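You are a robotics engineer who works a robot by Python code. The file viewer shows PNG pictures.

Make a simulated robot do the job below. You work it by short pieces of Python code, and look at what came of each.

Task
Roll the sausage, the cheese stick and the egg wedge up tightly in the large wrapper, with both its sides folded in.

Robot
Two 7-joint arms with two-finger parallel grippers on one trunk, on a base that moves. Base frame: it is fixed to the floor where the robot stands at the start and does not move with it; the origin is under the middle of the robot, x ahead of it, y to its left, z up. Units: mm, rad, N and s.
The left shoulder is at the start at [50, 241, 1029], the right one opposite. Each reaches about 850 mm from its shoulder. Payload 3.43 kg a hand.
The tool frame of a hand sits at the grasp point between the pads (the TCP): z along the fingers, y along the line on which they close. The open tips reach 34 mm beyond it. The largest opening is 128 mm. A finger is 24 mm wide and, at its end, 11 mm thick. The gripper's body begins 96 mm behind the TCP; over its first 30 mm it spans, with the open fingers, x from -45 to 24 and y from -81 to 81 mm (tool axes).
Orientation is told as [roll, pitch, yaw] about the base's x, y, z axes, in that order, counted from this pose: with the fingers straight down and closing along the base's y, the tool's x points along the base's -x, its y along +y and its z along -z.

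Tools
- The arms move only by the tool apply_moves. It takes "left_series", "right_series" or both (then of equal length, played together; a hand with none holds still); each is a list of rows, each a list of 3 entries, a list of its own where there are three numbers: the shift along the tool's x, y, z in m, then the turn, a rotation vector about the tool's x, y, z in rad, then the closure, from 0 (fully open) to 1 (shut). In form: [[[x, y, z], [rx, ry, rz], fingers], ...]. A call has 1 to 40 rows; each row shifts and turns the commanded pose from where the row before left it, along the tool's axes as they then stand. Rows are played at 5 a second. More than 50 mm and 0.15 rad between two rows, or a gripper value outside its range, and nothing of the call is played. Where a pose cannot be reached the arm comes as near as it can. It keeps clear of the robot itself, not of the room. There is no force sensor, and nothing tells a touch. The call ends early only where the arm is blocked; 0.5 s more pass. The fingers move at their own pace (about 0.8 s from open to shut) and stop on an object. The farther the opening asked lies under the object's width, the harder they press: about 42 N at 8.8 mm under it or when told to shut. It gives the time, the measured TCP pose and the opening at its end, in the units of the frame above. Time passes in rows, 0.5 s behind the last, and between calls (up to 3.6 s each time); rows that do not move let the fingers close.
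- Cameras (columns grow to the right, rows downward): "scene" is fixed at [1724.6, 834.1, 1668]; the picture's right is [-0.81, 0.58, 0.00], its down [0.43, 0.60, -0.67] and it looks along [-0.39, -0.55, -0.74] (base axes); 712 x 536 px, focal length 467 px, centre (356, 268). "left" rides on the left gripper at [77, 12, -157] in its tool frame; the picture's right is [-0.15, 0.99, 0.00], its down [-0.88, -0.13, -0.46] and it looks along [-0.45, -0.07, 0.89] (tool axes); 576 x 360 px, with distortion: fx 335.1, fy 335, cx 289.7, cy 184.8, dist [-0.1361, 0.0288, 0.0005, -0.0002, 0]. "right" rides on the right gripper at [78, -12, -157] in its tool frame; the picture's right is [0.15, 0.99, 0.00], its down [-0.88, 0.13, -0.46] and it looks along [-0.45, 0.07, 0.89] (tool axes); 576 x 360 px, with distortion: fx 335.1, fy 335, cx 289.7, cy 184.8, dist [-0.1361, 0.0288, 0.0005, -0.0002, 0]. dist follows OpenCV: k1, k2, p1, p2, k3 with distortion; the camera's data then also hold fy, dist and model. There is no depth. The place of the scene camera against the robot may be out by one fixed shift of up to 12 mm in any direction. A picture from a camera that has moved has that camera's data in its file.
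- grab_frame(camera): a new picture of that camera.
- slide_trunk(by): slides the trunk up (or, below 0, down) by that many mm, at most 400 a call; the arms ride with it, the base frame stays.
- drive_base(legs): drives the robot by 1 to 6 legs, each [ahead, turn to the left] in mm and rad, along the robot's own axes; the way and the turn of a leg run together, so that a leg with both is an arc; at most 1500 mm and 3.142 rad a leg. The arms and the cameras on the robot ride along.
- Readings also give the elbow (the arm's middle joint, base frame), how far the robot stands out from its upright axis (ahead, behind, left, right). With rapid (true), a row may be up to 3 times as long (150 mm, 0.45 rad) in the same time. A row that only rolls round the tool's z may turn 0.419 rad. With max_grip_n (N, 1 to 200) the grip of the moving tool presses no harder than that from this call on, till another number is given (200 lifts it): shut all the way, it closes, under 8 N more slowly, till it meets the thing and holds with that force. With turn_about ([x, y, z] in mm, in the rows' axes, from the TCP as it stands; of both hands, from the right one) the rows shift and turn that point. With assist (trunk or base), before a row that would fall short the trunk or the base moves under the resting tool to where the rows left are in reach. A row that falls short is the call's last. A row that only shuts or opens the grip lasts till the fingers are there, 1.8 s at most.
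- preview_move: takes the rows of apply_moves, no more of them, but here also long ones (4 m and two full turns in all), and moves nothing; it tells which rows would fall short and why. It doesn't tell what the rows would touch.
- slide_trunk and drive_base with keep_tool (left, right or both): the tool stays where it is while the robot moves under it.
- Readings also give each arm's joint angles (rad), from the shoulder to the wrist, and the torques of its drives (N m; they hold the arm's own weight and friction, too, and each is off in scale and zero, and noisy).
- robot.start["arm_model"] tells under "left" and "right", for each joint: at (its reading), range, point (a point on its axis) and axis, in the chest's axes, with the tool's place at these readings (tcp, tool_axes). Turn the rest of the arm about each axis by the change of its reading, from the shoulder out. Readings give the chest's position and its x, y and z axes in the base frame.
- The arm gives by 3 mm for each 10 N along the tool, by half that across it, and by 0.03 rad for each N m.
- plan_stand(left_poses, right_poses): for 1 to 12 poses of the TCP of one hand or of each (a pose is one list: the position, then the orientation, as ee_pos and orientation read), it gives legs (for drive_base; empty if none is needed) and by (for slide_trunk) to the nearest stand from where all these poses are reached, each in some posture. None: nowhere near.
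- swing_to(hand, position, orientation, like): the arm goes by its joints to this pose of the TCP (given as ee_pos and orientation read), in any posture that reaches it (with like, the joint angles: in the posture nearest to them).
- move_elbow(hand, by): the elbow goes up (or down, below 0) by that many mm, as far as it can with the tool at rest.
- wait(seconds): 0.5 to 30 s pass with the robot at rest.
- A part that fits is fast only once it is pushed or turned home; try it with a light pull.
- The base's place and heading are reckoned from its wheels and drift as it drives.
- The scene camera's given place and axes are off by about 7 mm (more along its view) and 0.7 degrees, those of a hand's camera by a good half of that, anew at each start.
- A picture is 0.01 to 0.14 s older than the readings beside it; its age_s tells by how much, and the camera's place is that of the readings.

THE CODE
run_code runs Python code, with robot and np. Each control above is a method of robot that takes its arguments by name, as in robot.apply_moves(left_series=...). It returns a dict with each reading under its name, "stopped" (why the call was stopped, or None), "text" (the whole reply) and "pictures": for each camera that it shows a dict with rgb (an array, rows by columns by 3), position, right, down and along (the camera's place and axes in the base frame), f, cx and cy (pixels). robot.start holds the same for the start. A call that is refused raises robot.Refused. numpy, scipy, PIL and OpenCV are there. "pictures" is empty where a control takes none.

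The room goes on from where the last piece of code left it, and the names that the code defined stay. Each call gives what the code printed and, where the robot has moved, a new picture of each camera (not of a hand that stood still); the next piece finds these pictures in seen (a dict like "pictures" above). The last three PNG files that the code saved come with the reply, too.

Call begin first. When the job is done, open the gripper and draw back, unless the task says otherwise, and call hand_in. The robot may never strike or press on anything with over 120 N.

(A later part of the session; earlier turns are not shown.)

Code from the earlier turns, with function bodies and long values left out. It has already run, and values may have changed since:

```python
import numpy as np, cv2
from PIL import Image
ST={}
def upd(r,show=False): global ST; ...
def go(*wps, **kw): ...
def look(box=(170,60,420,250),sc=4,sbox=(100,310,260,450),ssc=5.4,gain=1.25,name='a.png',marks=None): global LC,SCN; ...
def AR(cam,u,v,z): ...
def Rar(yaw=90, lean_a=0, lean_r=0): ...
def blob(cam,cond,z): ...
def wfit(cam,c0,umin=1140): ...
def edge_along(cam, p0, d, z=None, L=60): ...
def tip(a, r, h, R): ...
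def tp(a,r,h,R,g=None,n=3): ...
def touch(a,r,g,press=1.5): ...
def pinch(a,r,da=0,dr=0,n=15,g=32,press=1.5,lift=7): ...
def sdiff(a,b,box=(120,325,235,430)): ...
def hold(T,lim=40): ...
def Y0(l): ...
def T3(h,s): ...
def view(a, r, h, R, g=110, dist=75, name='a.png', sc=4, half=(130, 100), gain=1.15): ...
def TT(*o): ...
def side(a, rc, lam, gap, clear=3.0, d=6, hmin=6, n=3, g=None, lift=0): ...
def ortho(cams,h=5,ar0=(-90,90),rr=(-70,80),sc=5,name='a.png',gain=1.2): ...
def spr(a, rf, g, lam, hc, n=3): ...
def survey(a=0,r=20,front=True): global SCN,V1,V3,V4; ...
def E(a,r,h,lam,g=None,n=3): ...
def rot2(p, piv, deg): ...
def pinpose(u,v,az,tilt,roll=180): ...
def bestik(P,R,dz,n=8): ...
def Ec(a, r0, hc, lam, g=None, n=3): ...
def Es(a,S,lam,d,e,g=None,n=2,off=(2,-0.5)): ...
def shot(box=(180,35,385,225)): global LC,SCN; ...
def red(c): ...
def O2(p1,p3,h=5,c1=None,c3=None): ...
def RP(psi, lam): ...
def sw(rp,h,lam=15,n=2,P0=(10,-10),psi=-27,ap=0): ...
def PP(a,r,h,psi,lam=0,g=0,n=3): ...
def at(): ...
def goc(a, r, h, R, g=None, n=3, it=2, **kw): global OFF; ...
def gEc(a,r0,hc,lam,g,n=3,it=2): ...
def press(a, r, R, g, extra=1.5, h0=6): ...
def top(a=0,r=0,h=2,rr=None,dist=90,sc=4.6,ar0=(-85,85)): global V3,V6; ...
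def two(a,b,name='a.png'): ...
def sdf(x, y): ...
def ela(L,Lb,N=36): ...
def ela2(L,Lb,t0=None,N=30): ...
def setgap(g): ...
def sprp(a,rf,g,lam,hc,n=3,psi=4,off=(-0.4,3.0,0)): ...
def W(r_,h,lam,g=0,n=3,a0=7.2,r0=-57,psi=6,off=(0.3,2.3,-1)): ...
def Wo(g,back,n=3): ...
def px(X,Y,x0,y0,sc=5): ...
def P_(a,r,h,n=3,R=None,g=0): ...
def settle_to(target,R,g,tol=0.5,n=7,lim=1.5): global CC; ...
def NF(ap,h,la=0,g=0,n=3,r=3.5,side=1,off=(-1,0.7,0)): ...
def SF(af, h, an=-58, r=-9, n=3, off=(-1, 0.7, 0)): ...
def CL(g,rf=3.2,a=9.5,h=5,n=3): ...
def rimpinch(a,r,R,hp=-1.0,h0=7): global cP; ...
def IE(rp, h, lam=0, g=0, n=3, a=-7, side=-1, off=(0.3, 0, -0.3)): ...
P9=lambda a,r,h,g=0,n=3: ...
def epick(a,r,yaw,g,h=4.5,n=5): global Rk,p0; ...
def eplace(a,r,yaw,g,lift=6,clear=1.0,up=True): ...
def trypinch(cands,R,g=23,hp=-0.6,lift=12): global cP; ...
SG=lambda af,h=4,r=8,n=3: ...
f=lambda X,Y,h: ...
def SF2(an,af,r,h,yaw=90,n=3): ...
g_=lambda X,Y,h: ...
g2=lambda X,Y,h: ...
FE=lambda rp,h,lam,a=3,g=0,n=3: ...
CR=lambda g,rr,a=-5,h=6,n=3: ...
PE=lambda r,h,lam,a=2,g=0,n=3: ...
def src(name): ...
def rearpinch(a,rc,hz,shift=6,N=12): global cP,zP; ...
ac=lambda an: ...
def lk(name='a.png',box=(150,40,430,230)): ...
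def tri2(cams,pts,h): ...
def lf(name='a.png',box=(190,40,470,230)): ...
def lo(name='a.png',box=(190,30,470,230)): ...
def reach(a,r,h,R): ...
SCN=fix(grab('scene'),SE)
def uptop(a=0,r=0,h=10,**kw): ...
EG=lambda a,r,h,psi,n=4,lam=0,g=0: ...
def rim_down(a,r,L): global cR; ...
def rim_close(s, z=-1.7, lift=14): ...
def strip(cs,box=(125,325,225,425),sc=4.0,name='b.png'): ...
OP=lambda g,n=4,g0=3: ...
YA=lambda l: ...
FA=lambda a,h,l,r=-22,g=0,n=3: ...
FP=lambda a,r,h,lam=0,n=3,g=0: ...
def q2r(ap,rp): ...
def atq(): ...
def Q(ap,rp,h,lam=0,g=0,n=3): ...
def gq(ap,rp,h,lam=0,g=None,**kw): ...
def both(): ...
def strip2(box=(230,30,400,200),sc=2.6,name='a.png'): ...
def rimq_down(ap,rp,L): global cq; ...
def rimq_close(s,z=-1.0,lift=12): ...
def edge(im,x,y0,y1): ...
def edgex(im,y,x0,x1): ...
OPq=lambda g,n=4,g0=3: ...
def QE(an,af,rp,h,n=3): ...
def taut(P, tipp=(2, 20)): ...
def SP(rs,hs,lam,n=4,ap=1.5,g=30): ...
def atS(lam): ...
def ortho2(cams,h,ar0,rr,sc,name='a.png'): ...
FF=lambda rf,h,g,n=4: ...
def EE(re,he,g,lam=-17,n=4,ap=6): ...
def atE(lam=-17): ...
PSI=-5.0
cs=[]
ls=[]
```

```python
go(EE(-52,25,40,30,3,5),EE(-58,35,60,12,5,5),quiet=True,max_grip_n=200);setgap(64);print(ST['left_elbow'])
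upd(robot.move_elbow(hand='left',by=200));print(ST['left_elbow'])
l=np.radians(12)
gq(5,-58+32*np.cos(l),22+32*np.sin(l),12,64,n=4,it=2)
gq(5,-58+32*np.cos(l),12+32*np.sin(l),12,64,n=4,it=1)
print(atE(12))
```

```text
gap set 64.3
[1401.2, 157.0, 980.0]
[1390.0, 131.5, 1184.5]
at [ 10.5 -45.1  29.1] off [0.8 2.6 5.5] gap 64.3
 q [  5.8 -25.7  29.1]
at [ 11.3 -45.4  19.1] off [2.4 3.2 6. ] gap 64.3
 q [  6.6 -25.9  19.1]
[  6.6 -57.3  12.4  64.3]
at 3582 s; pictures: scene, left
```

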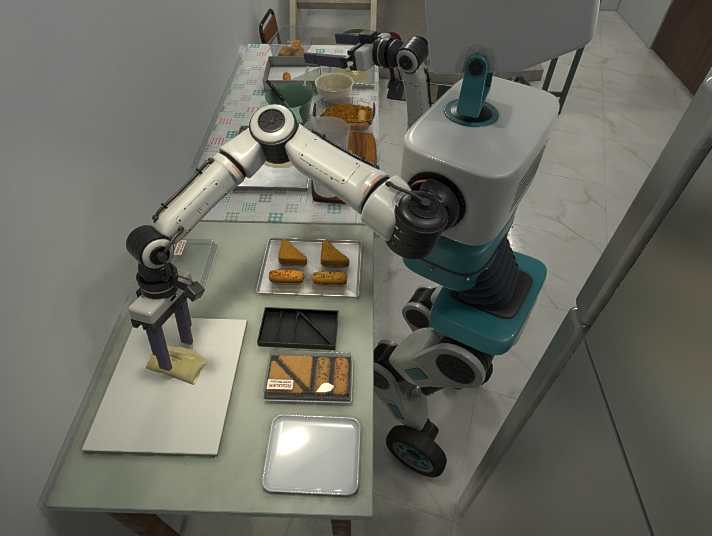

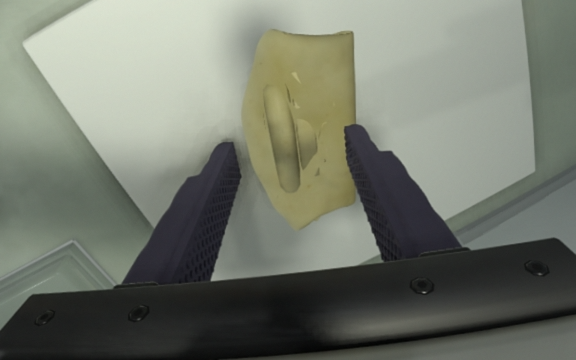

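```python
for n in ['go','tp','RP','Rar','at','goc','settle_to','setgap','grip','uptop','view','look','ortho','strip','both','strip2','q2r','atq','Q','gq','rimq_down','rimq_close','EE','atE','QE','taut']:
    try:
        print('#####',n); s=src(n)
        if s: print(s)
    except Exception as e: print(n,e)
```

```text
##### go
go 'int' object has no attribute 'match'
##### tp
tp 'int' object has no attribute 'match'
##### RP
RP 'int' object has no attribute 'match'
##### Rar
Rar 'int' object has no attribute 'match'
##### at
at 'int' object has no attribute 'match'
##### goc
goc 'int' object has no attribute 'match'
##### settle_to
settle_to 'int' object has no attribute 'match'
##### setgap
setgap 'int' object has no attribute 'match'
##### grip
grip 'int' object has no attribute 'match'
##### uptop
uptop 'int' object has no attribute 'match'
##### view
view 'int' object has no attribute 'match'
##### look
look 'int' object has no attribute 'match'
##### ortho
ortho 'int' object has no attribute 'match'
##### strip
strip 'int' object has no attribute 'match'
##### both
both 'int' object has no attribute 'match'
##### strip2
strip2 'int' object has no attribute 'match'
##### q2r
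q2r 'int' object has no attribute 'match'
##### atq
atq 'int' object has no attribute 'match'
##### Q
Q 'int' object has no attribute 'match'
##### gq
gq 'int' object has no attribute 'match'
##### rimq_down
rimq_down 'int' object has no attribute 'match'
##### rimq_close
rimq_close 'int' object has no attribute 'match'
##### EE
EE 'int' object has no attribute 'match'
##### atE
atE 'int' object has no attribute 'match'
##### QE
QE 'int' object has no attribute 'match'
##### taut
taut 'int' object has no attribute 'match'
at 3582 s; pictures: none, as the robot has not moved
```

```python
import re
for n in ['go','tp','RP','Rar','at','goc','settle_to','setgap','grip','uptop','view','look','ortho','strip','both','strip2','q2r','atq','Q','gq','rimq_down','rimq_close','EE','atE','QE','taut']:
    try:
        print('#####',n); s=src(n)
        if s: print(s)
    except Exception as e: print(n,e)
```

```text
##### go
('code29', 'def go(*wps,**kw):\n    # wps: (pos in table frame or None, R or None, gap mm or None[, n rows])\n    w=[(None if p[0] is None else T2B(p[0]),p[1] if len(p)>1 else None,None if len(p)<3 or p[2] is None else gap2c(p[2]))+tuple(p[3:]) for p in wps]\n    return mv(left=w,usecmd=True,**kw)\n')
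##### tp
('code56', 'def tp(a,r,h,R,g=None,n=3): return (tip(a,r,h,R),R,g,n)\n')
##### RP
('code183', "def RP(psi,lam):\n    # closing along r' (r turned by psi about z), leaning lam toward +r'\n    return Rot.from_rotvec(Zt*np.radians(psi)).as_matrix()@Y0(lam)\n")
##### Rar
('code44', 'def Rar(yaw=90,lean_a=0,lean_r=0):\n    # yaw: tool azimuth relative to a; lean_a>0: fingers point toward +a; lean_r>0: fingers point toward +r\n    A=T2B([np.cos(np.radians(AZ)),np.sin(np.radians(AZ)),0]);Rr_=np.cross(Zt,A)\n    return Rot.from_rotvec(A*np.radians(lean_r)).as_matrix()@Rot.from_rotvec(-Rr_*np.radians(lean_a)).as_matrix()@RTt(AZ+yaw,0,0)\n')
##### at
('code191', "def at():\n    p,R=tcp('left');t=toar(B2T(p+34*R[:,2]));t[2]-=793.2;return np.round(t,1)\n")
##### goc
('code191', "def goc(a,r,h,R,g=None,n=3,it=2,**kw):\n    # go to a fingertip pose in free air and trim off the arm's error\n    global OFF\n    for i in range(it):\n        c=np.array([a,r,h])-OFF\n        go(tp(*c,R,g,n if i==0 else 2),quiet=True,**kw);OFF=at()-c\n        if np.abs(at()-[a,r,h]).max()<0.7: break\n    print('at',at(),'off',np.round(OFF,1),'gap',ST['left_finger_gap'])\n")
##### settle_to
('code261', "def settle_to(target,R,g,tol=0.5,n=7,lim=1.5):\n    global CC\n    CC=at()-OFF\n    for i in range(n):\n        p=at()\n        if p[2]<target[2]+tol: break\n        CC[:2]+=0.5*(np.array(target[:2])-p[:2]);CC[2]-=min(lim,p[2]-target[2])\n        go(tp(*CC,R,g,2),quiet=True)\n    print('settled',at())\n")
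##### setgap
('code214', "def setgap(g):\n    for i in range(5):\n        upd(robot.apply_moves(left_series=[[[0,0,0],[0,0,0],gap2c(g)]],max_grip_n=200));GR['left']=gap2c(g)\n        if abs(ST['left_finger_gap']-g)<1.2: break\n    print('gap set',ST['left_finger_gap'])\n")
##### grip
('code35', "def grip(g,n=None,tries=6):\n    kw={} if n is None else {'max_grip_n':n}\n    last=None\n    for i in range(tries):\n        r=upd(robot.apply_moves(left_series=[[[0,0,0],[0,0,0],gap2c(g)]],**kw));GR['left']=gap2c(g)\n        cur=ST['left_finger_gap']\n        if abs(cur-g)<2.0 and g>0 or (last is not None and abs(cur-last)<0.5): break\n        last=cur\n    print('gap',cur)\n")
##### uptop
('code458', "def uptop(a=0,r=0,h=10,**kw):\n    go(tp(a,r,95,tcp('left')[1],None,3),quiet=True,max_grip_n=200)\n    go(tp(a,r,95,Rar(90,0,0),100,5),quiet=True,astep=0.14)\n    top(a,r,h=h,**kw)\n")
##### view
('code106', "def view(a,r,h,R,g=110,dist=75,name='a.png',sc=4,half=(130,100),gain=1.15):\n    # put the point (a,r,h) near the picture centre; fingertips 'dist' short of it along the tool z\n    P=ar(a,r,793.2+h);z=B2T(R[:,2]);x=B2T(R[:,0])\n    T=P-z*(dist+34)+x*(0.35*dist)\n    go((T,R,g,3),quiet=True,step=30)\n    c=snap();u,v=proj(c,[T2B(P)])[0];u=int(u);v=int(v)\n    box=(max(0,u-half[0]),max(0,v-half[1]),min(576,u+half[0]),min(360,v+half[1]))\n    crop(c,box,sc,name=name,gain=gain,grid=20);return c\n")
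##### look
('code30', "def look(box=(170,60,420,250),sc=4,sbox=(100,310,260,450),ssc=5.4,gain=1.25,name='a.png',marks=None):\n    global LC,SCN\n    LC=snap();SCN=fix(grab('scene'),SE)\n    a=crop(LC,box,sc,name=None,gain=gain,grid=20,marks=marks);b=crop(SCN,sbox,ssc,name=None,gain=1.15,grid=20,marks=marks)\n    I=Image.new('RGB',(a.width+b.width,max(a.height,b.height)));I.paste(a,(0,0));I.paste(b,(a.width,0));I.save(name)\n")
##### ortho
('code122', "def ortho(cams,h=5,ar0=(-90,90),rr=(-70,80),sc=5,name='a.png',gain=1.2):\n    A,R_=np.meshgrid(np.arange(ar0[0],ar0[1],1/sc),np.arange(rr[1],rr[0],-1/sc))\n    t=np.radians(AZ);Pt=np.stack([WC[0]+A*np.cos(t)-R_*np.sin(t),WC[1]+A*np.sin(t)+R_*np.cos(t),0*A+793.2+h],-1).reshape(-1,3)\n    Pb=Pt@RT.T;out=[]\n    for c in cams:\n        uv=proj(c,Pb).astype(np.float32).reshape(*A.shape,2)\n        im=cv2.remap(np.clip(c['rgb']*gain,0,255).astype(np.uint8),uv[...,0],uv[...,1],cv2.INTER_CUBIC)\n        I=Image.fromarray(im);d=ImageDraw.Draw(I)\n        for a in range(-80,81,20):\n            for r in range(-140,141,20):\n                x=(a-ar0[0])*sc;y=(rr[1]-r)*sc;d.line([(x-3,y),(x+3,y)],fill='blue');d.line([(x,y-3),(x,y+3)],fill='blue')\n                if a==-80: d.text((2,y),str(r),fill='red')\n            d.text(((a-ar0[0])*sc,2),str(a),fill='red')\n        out.append(I)\n    W=sum(i.width for i in out);I=Image.new('RGB',(W,out[0].height));x=0\n    for i in out: I.paste(i,(x,0));x+=i.width\n    I.save(name)\n")
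##### strip
('code481', "def strip(cs,box=(125,325,225,425),sc=4.0,name='b.png'):\n    ims=[crop(c_,box,sc,name=None,gain=1.15,grid=20) for c_ in cs]\n    I=Image.new('RGB',(ims[0].width*len(ims),ims[0].height))\n    for i,m in enumerate(ims): I.paste(m,(i*ims[0].width,0))\n    I.save(name)\n")
##### both
('code526', "def both():\n    cs.append(fix(grab('scene'),SE));ls.append(snap())\n")
##### strip2
('code526', "def strip2(box=(230,30,400,200),sc=2.6,name='a.png'):\n    strip(ls,box=box,sc=sc,name=name);strip(cs,box=(120,330,220,430),name='b.png')\n")
##### q2r
('code525', 'def q2r(ap,rp):\n    t=np.radians(PSI);return O+np.array([ap*np.cos(t)-rp*np.sin(t),ap*np.sin(t)+rp*np.cos(t)])\n')
##### atq
('code525', 'def atq():\n    p=at();t=np.radians(PSI);d=p[:2]-O\n    return np.round([d[0]*np.cos(t)+d[1]*np.sin(t),-d[0]*np.sin(t)+d[1]*np.cos(t),p[2]],1)\n')
##### Q
('code525', 'def Q(ap,rp,h,lam=0,g=0,n=3):\n    x=q2r(ap,rp);return tp(x[0]-OFF[0],x[1]-OFF[1],h-OFF[2],RP(PSI,lam),g,n)\n')
##### gq
('code525', "def gq(ap,rp,h,lam=0,g=None,**kw):\n    x=q2r(ap,rp);goc(x[0],x[1],h,RP(PSI,lam),g,**kw);print(' q',atq())\n")
##### rimq_down
('code533', 'def rimq_down(ap,rp,L):\n    global cq\n    x=q2r(ap,rp)\n    go(tp(x[0],x[1],40,RP(PSI,L),24,4),quiet=True,max_grip_n=200);setgap(23)\n    gq(ap,rp,18,L,23,n=3,it=1)\n    gq(ap,rp,7,L,23,n=4,it=2)\n    cq=(ap,rp)\n')
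##### rimq_close
('code533', "def rimq_close(s,z=-1.0,lift=12):\n    ap,rp=cq\n    go(Q(ap,rp,3,3*s,23,2),Q(ap,rp,1,3*s,23,2),Q(ap,rp,z,3*s,23,2),quiet=True);print('down',atq())\n    go(Q(ap,rp+4.5*s,z,3*s,14,3),Q(ap,rp+4.5*s,z,3*s,13,2),quiet=True,max_grip_n=15)\n    go(Q(ap,rp+5*s,z,2*s,12,2),Q(ap,rp+6.5*s,z,2*s,6,3),quiet=True,max_grip_n=15)\n    go(Q(ap,rp+8*s,z,2*s,0,3),Q(ap,rp+8*s,z,2*s,0,2),quiet=True,max_grip_n=15);print('shut',atq(),ST['left_finger_gap'])\n    go(Q(ap,rp+11*s,lift,0,0,3),quiet=True);print('up',atq(),ST['left_finger_gap'])\n")
##### EE
('code567', 'def EE(re,he,g,lam=-17,n=4,ap=6):\n    l=np.radians(lam);return Q(ap,re+g/2*np.cos(l),he+g/2*np.sin(l),lam,g,n)\n')
##### atE
('code567', "def atE(lam=-17):\n    l=np.radians(lam);p=atq();g=ST['left_finger_gap'];return np.round([p[0],p[1]-g/2*np.cos(l),p[2]-g/2*np.sin(l),g],1)\n")
##### QE
('code544', 'def QE(an,af,rp,h,n=3):\n    x=q2r((an+af)/2,rp);return tp(x[0]-OFF[0],x[1]-OFF[1],h-OFF[2],RE,af-an,n)\n')
##### taut
('code549', "def taut(P,tipp=(2,20)):\n    # string from the egg's bottom, round the rear, over the top, to P\n    t=np.linspace(0,2*np.pi,72,endpoint=False)\n    pts=np.vstack([np.c_[8.5*np.cos(t),7.5+6.5*np.sin(t)],np.c_[-30+10.5*np.cos(t),10+9*np.sin(t)],[tipp],[P]])\n    v=list(ConvexHull(pts).vertices);s=v.index(54);L=0;i=s\n    while v[i%len(v)]!=len(pts)-1:\n        L+=np.linalg.norm(pts[v[(i+1)%len(v)]]-pts[v[i%len(v)]]);i+=1\n    return L\n")
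at 3582 s; pictures: none, as the robot has not moved
```

```python
print(atq(),atE(12))
look(box=(150,0,450,260),sc=3)
Image.fromarray(SCN['rgb']).resize((1424,1072)).save('b.png')
```

```text
[  6.6 -25.9  19.1] [  6.6 -57.3  12.4  64.3]
at 3582 s; pictures: a.png, b.png
```

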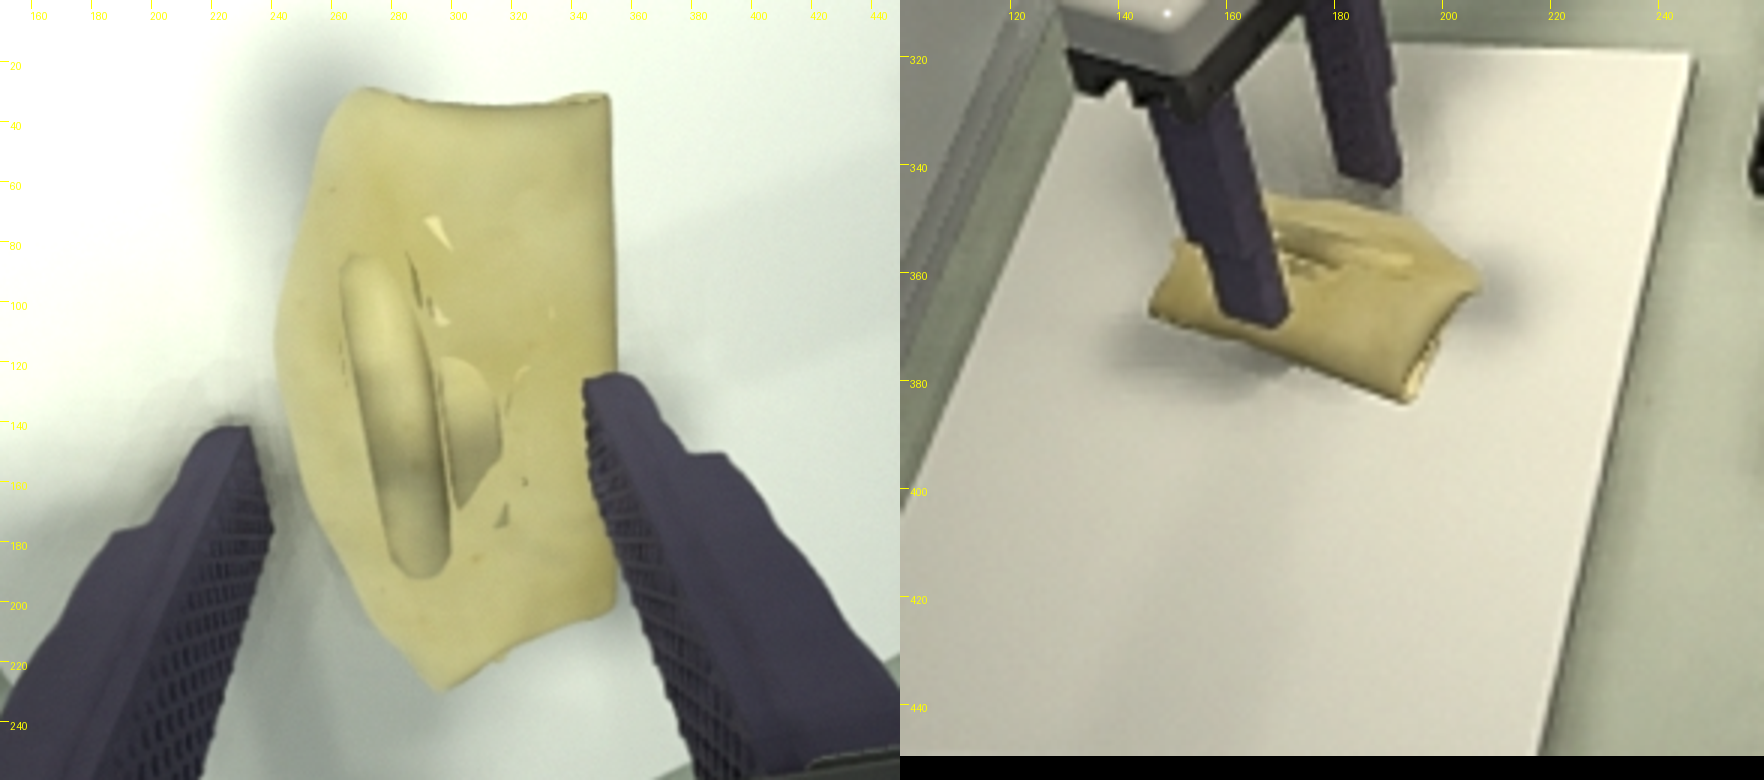

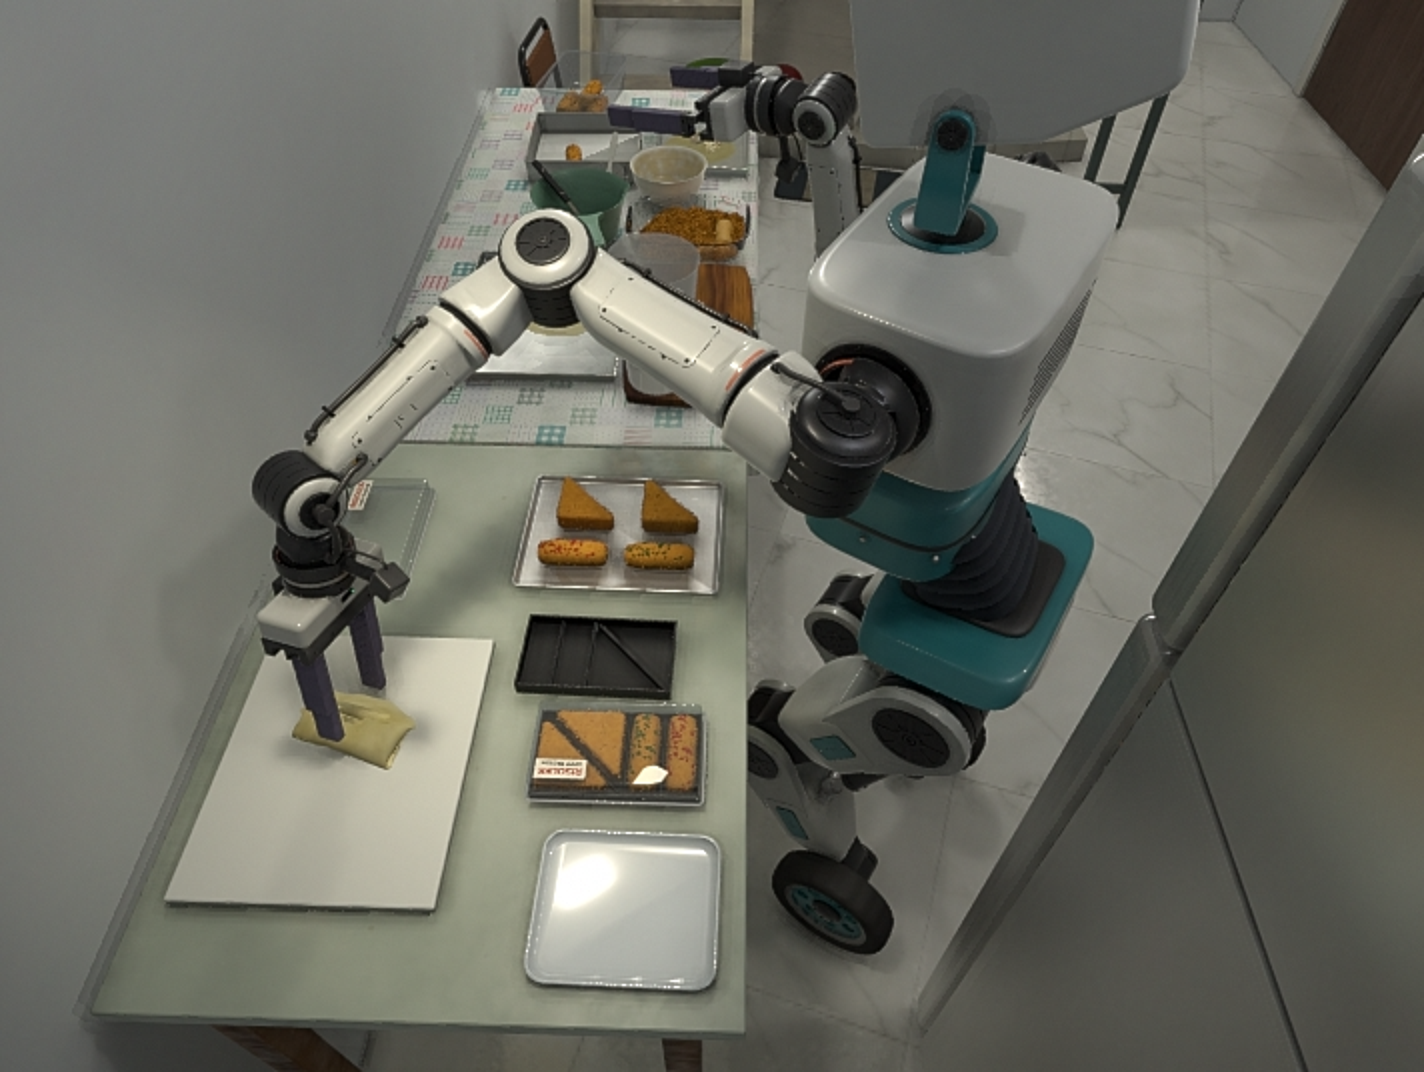

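```python
cs=[];ls=[]
go(EE(-57,6,64,12,3,5),EE(-56,2.5,64,12,3,5),quiet=True,max_grip_n=200);print(atE(12));both()
go(EE(-46,2.5,64,12,5,5),quiet=True);print(atE(12));both()
go(EE(-42,9,64,12,5,5),quiet=True);print(atE(12));both()
go(EE(-39,16,64,12,5,5),quiet=True);print(atE(12));both()
strip2(box=(200,30,380,240),sc=2.4)
print(ST['left_elbow'])
```

```text
[  4.1 -56.7   1.2  64.3]
[  3.2 -46.3   1.7  64.3]
[  3.7 -42.4   9.2  64.3]
[  2.8 -39.4  15.   64.3]
[1411.3, 136.8, 1174.0]
at 3588 s; pictures: scene, left, a.png, b.png
```

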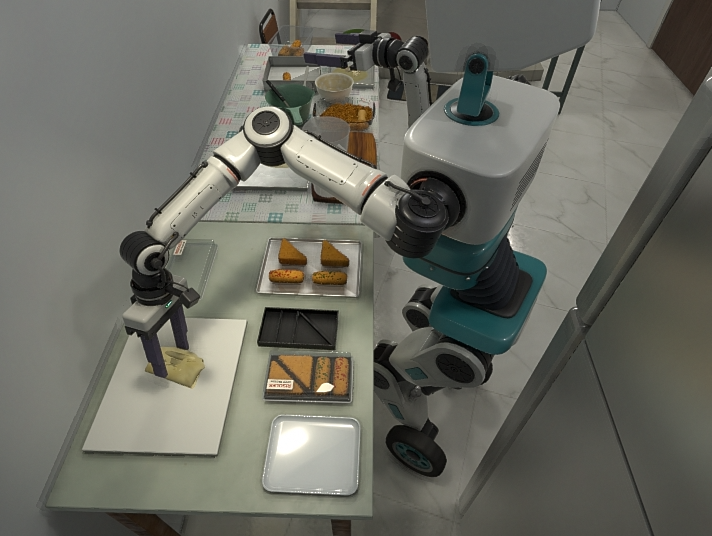

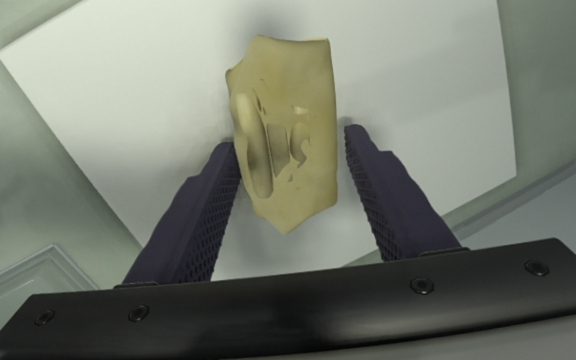

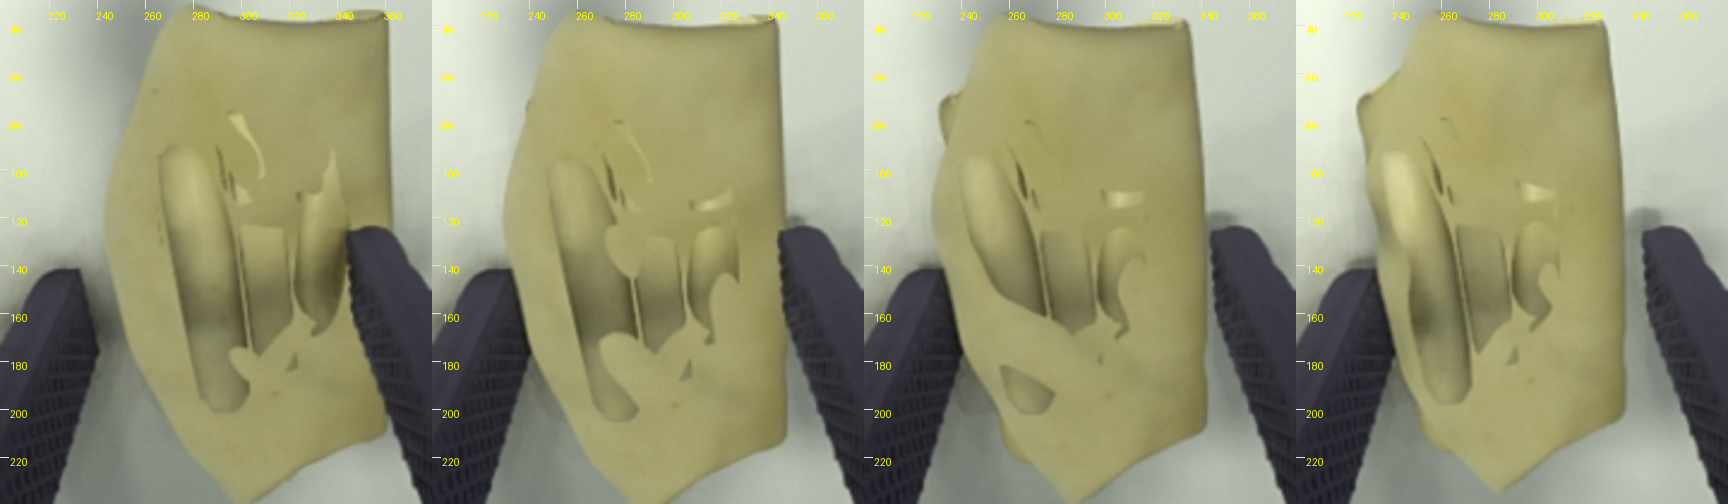

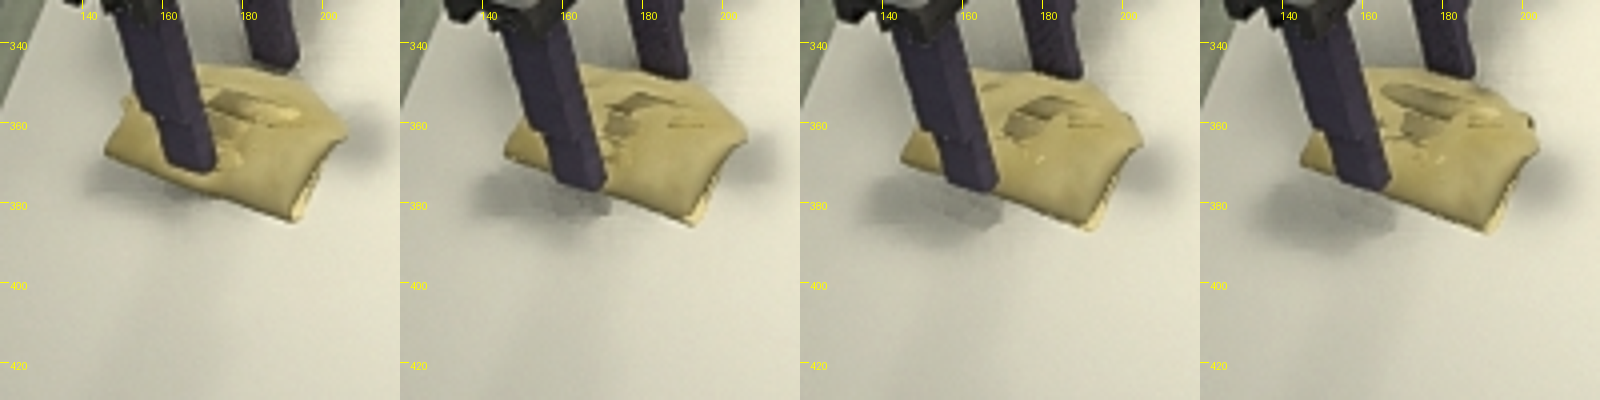

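```python
look(box=(190,60,350,240),sc=5,sbox=(140,325,220,400),ssc=9)
```

```text
at 3588 s; pictures: a.png
```

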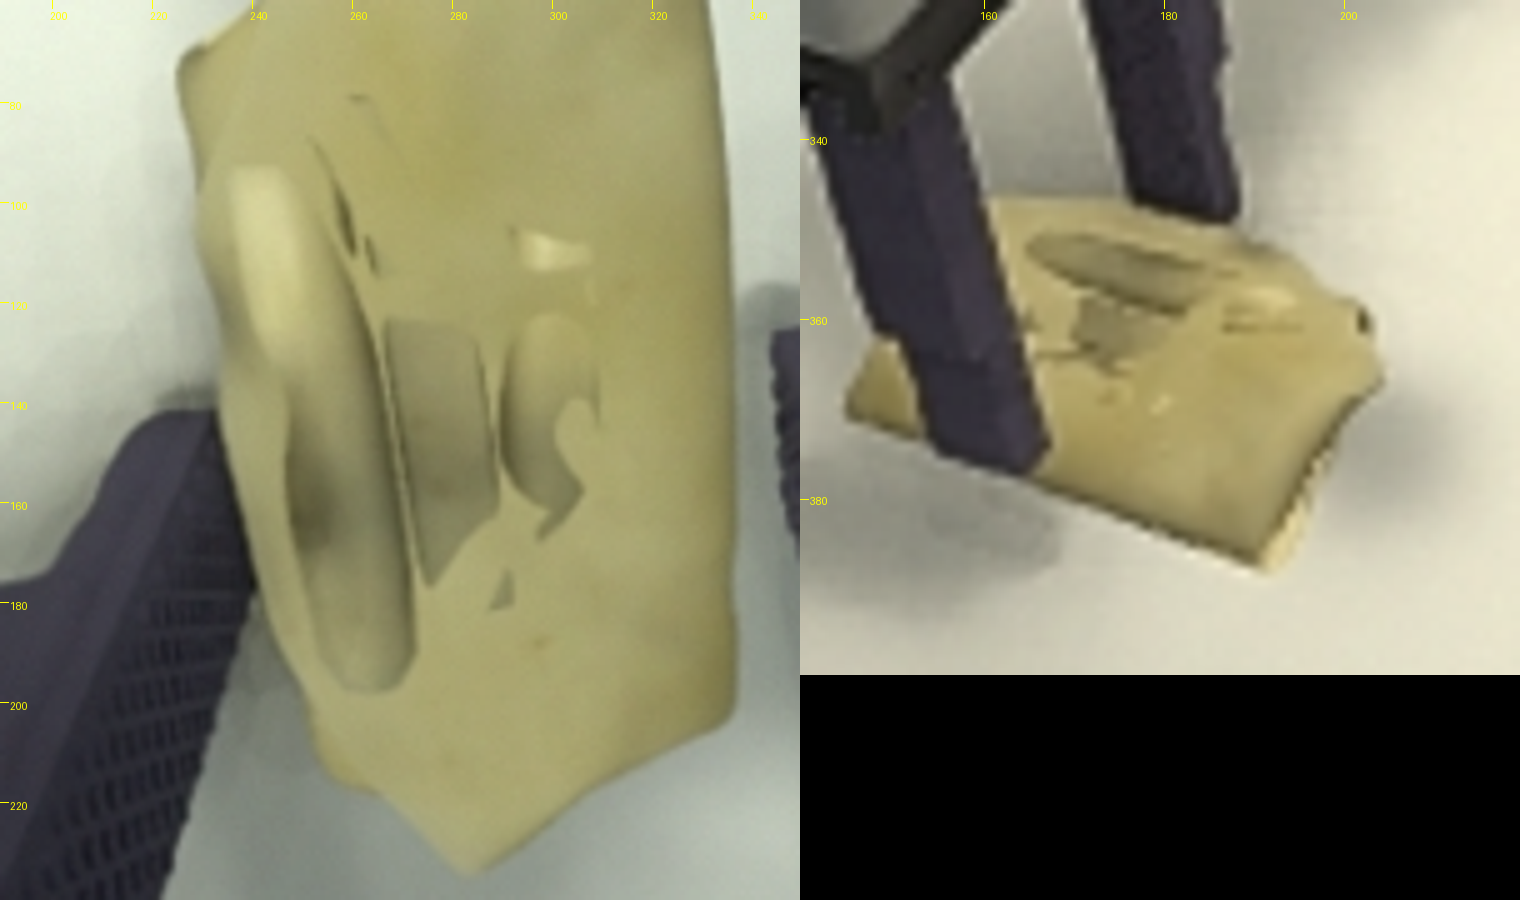

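```python
cs=[];ls=[]
go(EE(-37,18,40,10,5,7),quiet=True,max_grip_n=15);print(atE(10));both()
go(EE(-35,19.5,22,4,5,7),quiet=True,max_grip_n=15);print(atE(4));both()
go(EE(-33,20,12,2,5,7),quiet=True,max_grip_n=15);print(atE(2));both()
strip2(box=(200,30,380,240),sc=3)
```

```text
[  4.9 -39.8  17.4  45.8]
[  5.4 -35.3  17.7  21.8]
[  5.4 -34.7  19.3  12.7]
at 3592 s; pictures: scene, left, a.png, b.png
```

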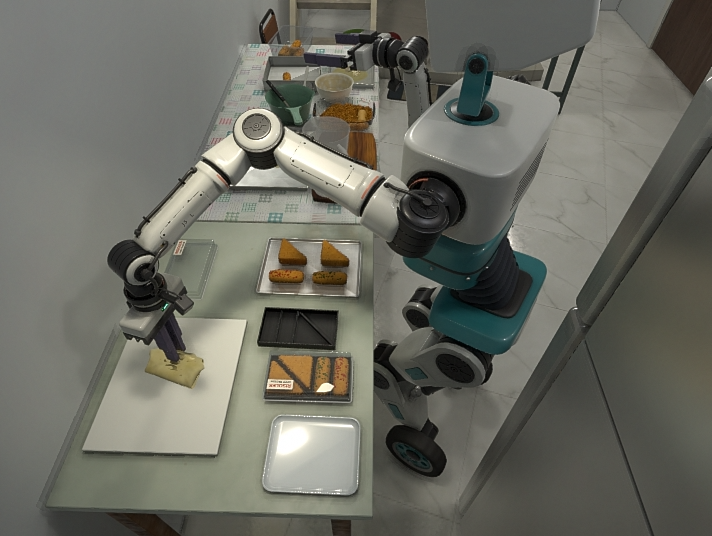

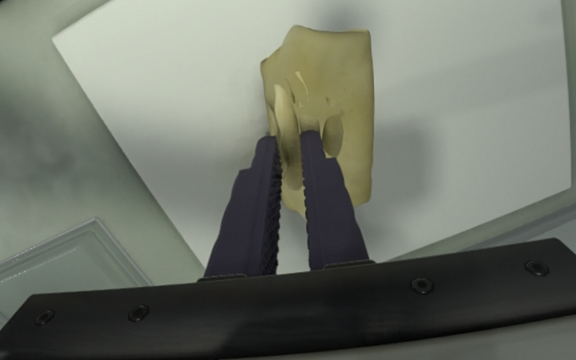

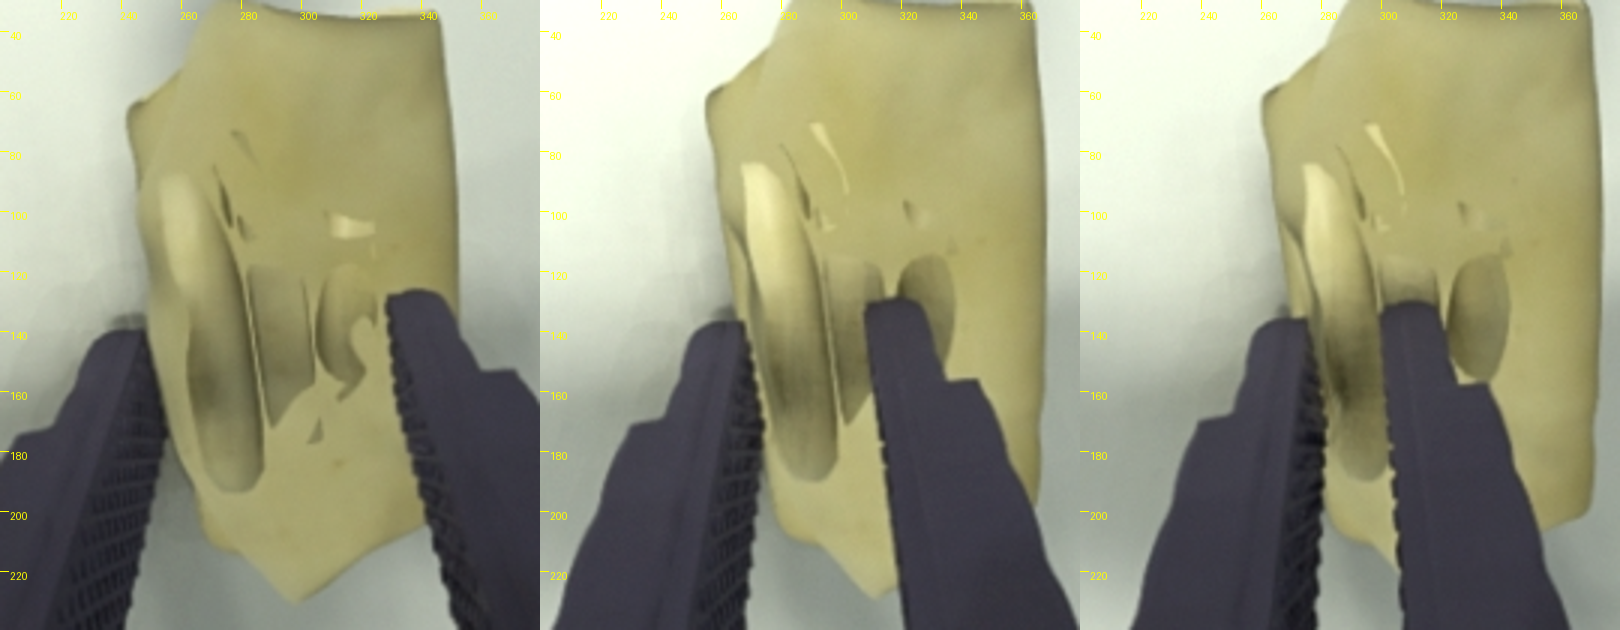

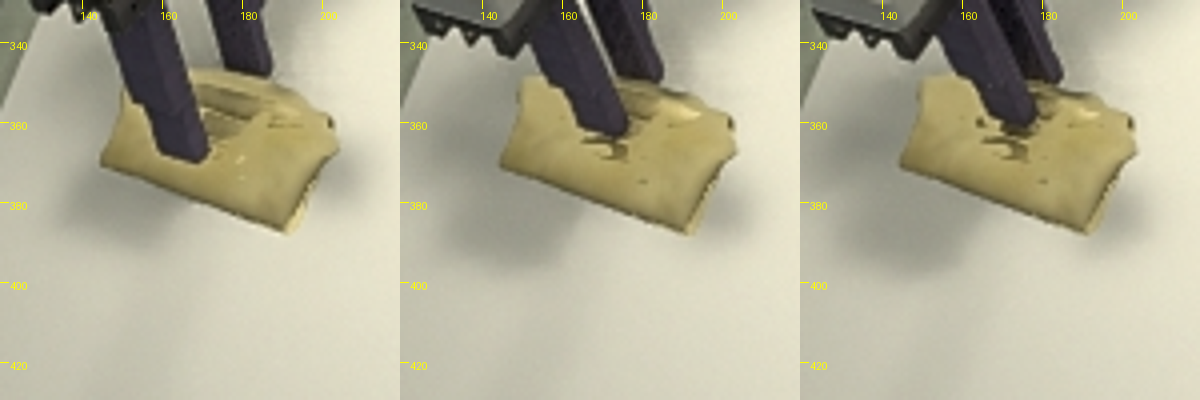

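```python
cs=[];ls=[]
go(EE(-32,20,7,1,4,7),quiet=True,max_grip_n=15);print(atE(1));both()
go(EE(-29.5,20,0,0,5,7),EE(-29.5,20,0,0,3,7),quiet=True,max_grip_n=15);print(atE(0));both()
go(EE(-27,30,0,0,4,7),quiet=True,max_grip_n=15);print(atE(0));both()
strip2(box=(200,30,380,240),sc=3)
```

```text
[  6.4 -33.1  19.5   7.8]
[  5.9 -31.6  20.1   1.8]
[  5.4 -28.5  29.2   1.8]
at 3597 s; pictures: scene, left, a.png, b.png
```

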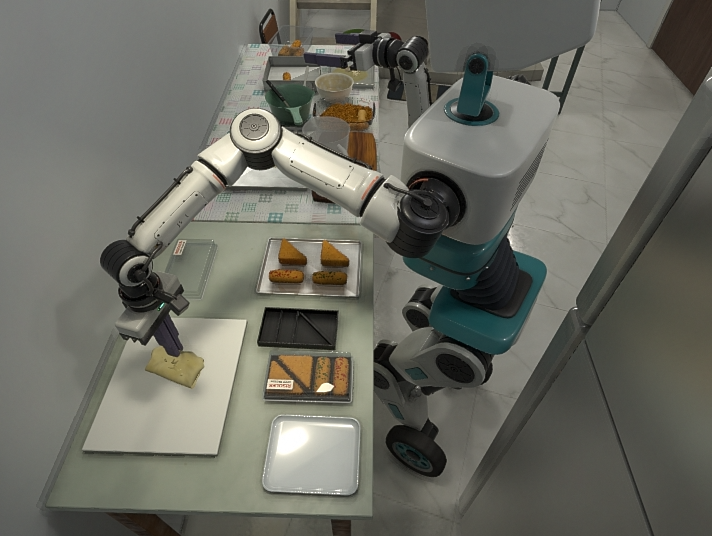

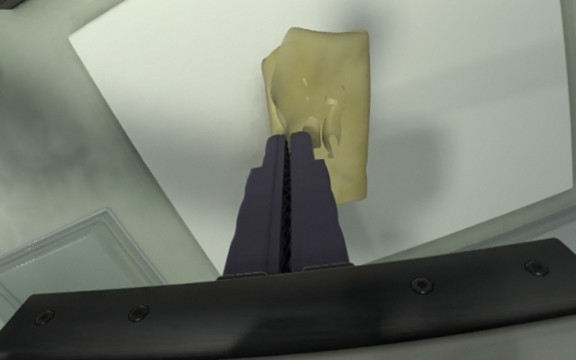

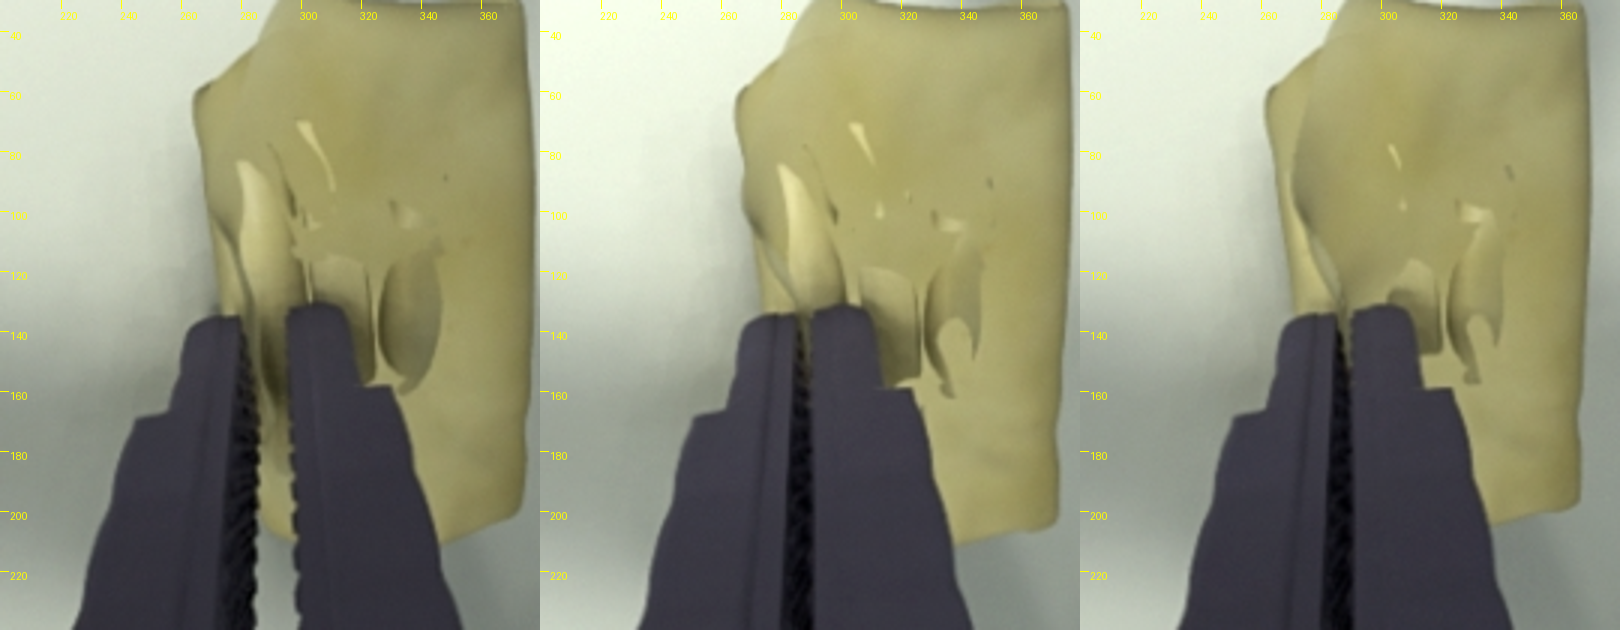

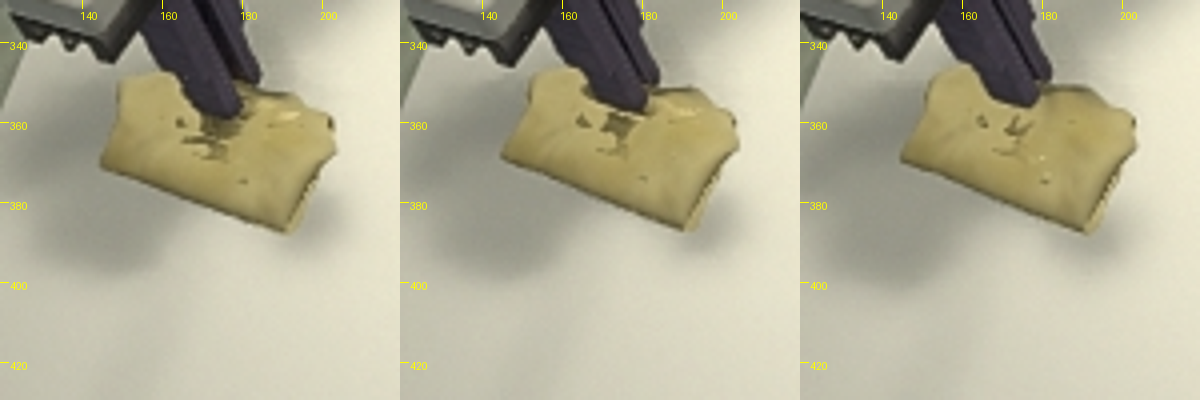

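```python
cs=[];ls=[]
go(Q(5,-22,46,0,0,4),Q(5,-8,62,0,0,4),quiet=True);print(atq(),ST['left_finger_gap']);both()
go(Q(5,10,70,0,0,4),Q(5,30,68,0,0,4),quiet=True);print(atq(),ST['left_finger_gap']);both()
go(Q(5,50,56,0,0,4),Q(5,66,40,0,0,4),quiet=True);print(atq(),ST['left_finger_gap']);both()
strip2(box=(130,20,380,240),sc=2.3)
```

```text
[ 4.9 -9.  61.5] 1.8
[ 3.3 29.1 67.4] 1.8
[ 4.5 65.  38.8] 1.8
at 3603 s; pictures: scene, left, a.png, b.png
```

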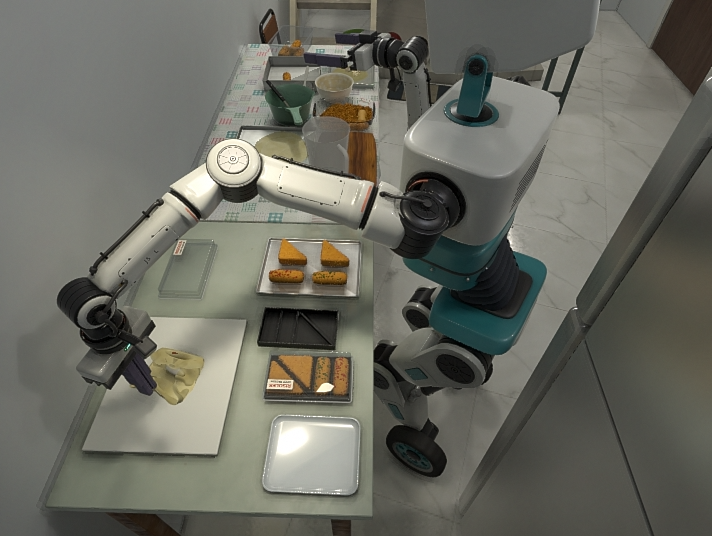

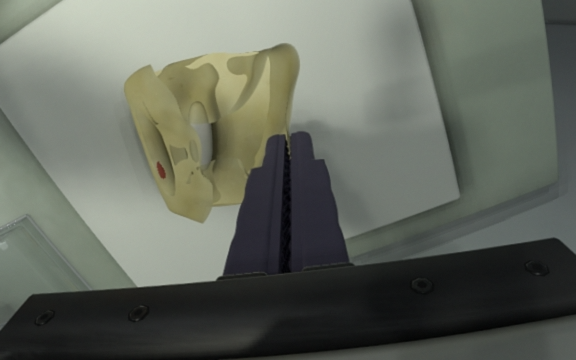

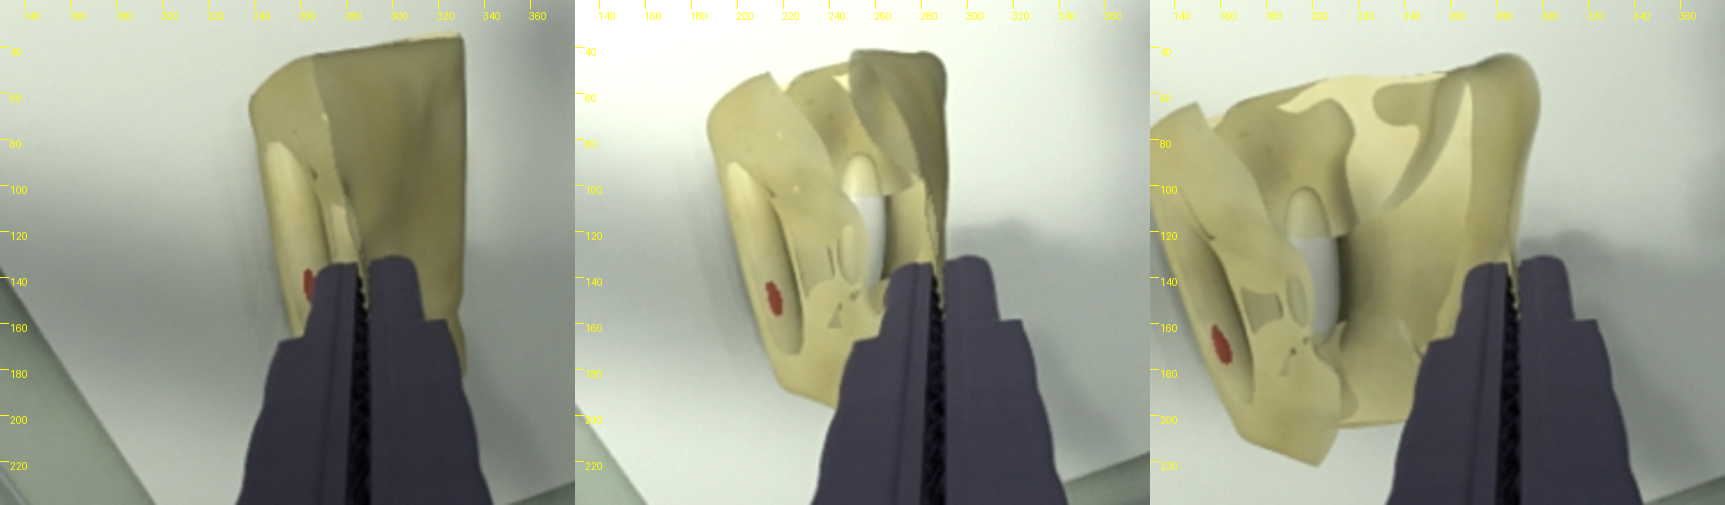

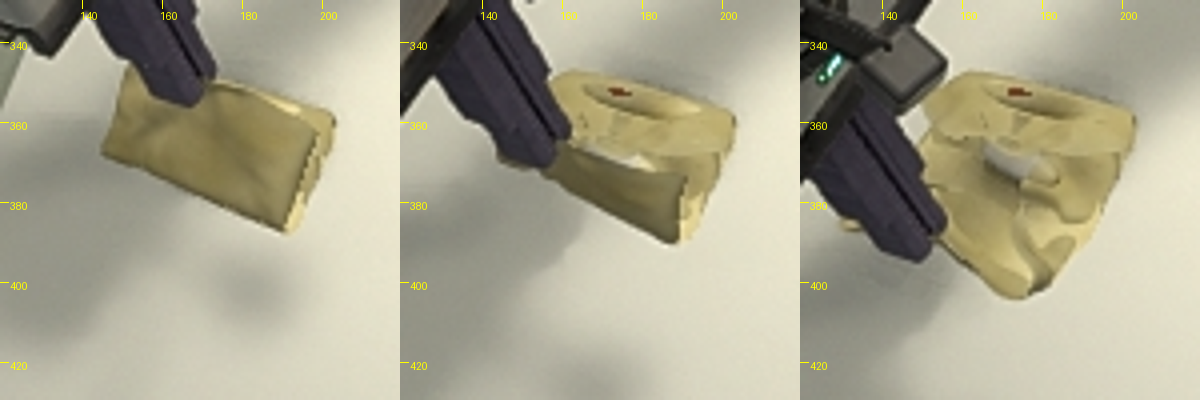

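```python
cs=[];ls=[]
go(Q(5,78,24,-4,0,4),Q(5,86,12,-8,0,4),quiet=True);print(atq(),ST['left_finger_gap']);both()
go(Q(5,90,7,-8,0,4),quiet=True);print(atq(),ST['left_finger_gap']);both()
go(Q(5,96,7,-8,14,4),Q(5,96,7,-8,14,2),quiet=True,max_grip_n=200);print(atq(),ST['left_finger_gap']);both()
go(Q(5,98,45,-4,14,4),quiet=True);both()
strip2(box=(100,20,380,240),sc=1.6,name='c.png')
uptop(5,0,h=8,rr=(-80,100),sc=4.5)
```

```text
[ 2.7 86.  11.5] 1.8
[ 5.3 89.1  5.8] 1.8
[ 3.2 95.   4.9] 13.7
at 3614 s; pictures: scene, left, c.png, b.png, a.png
```

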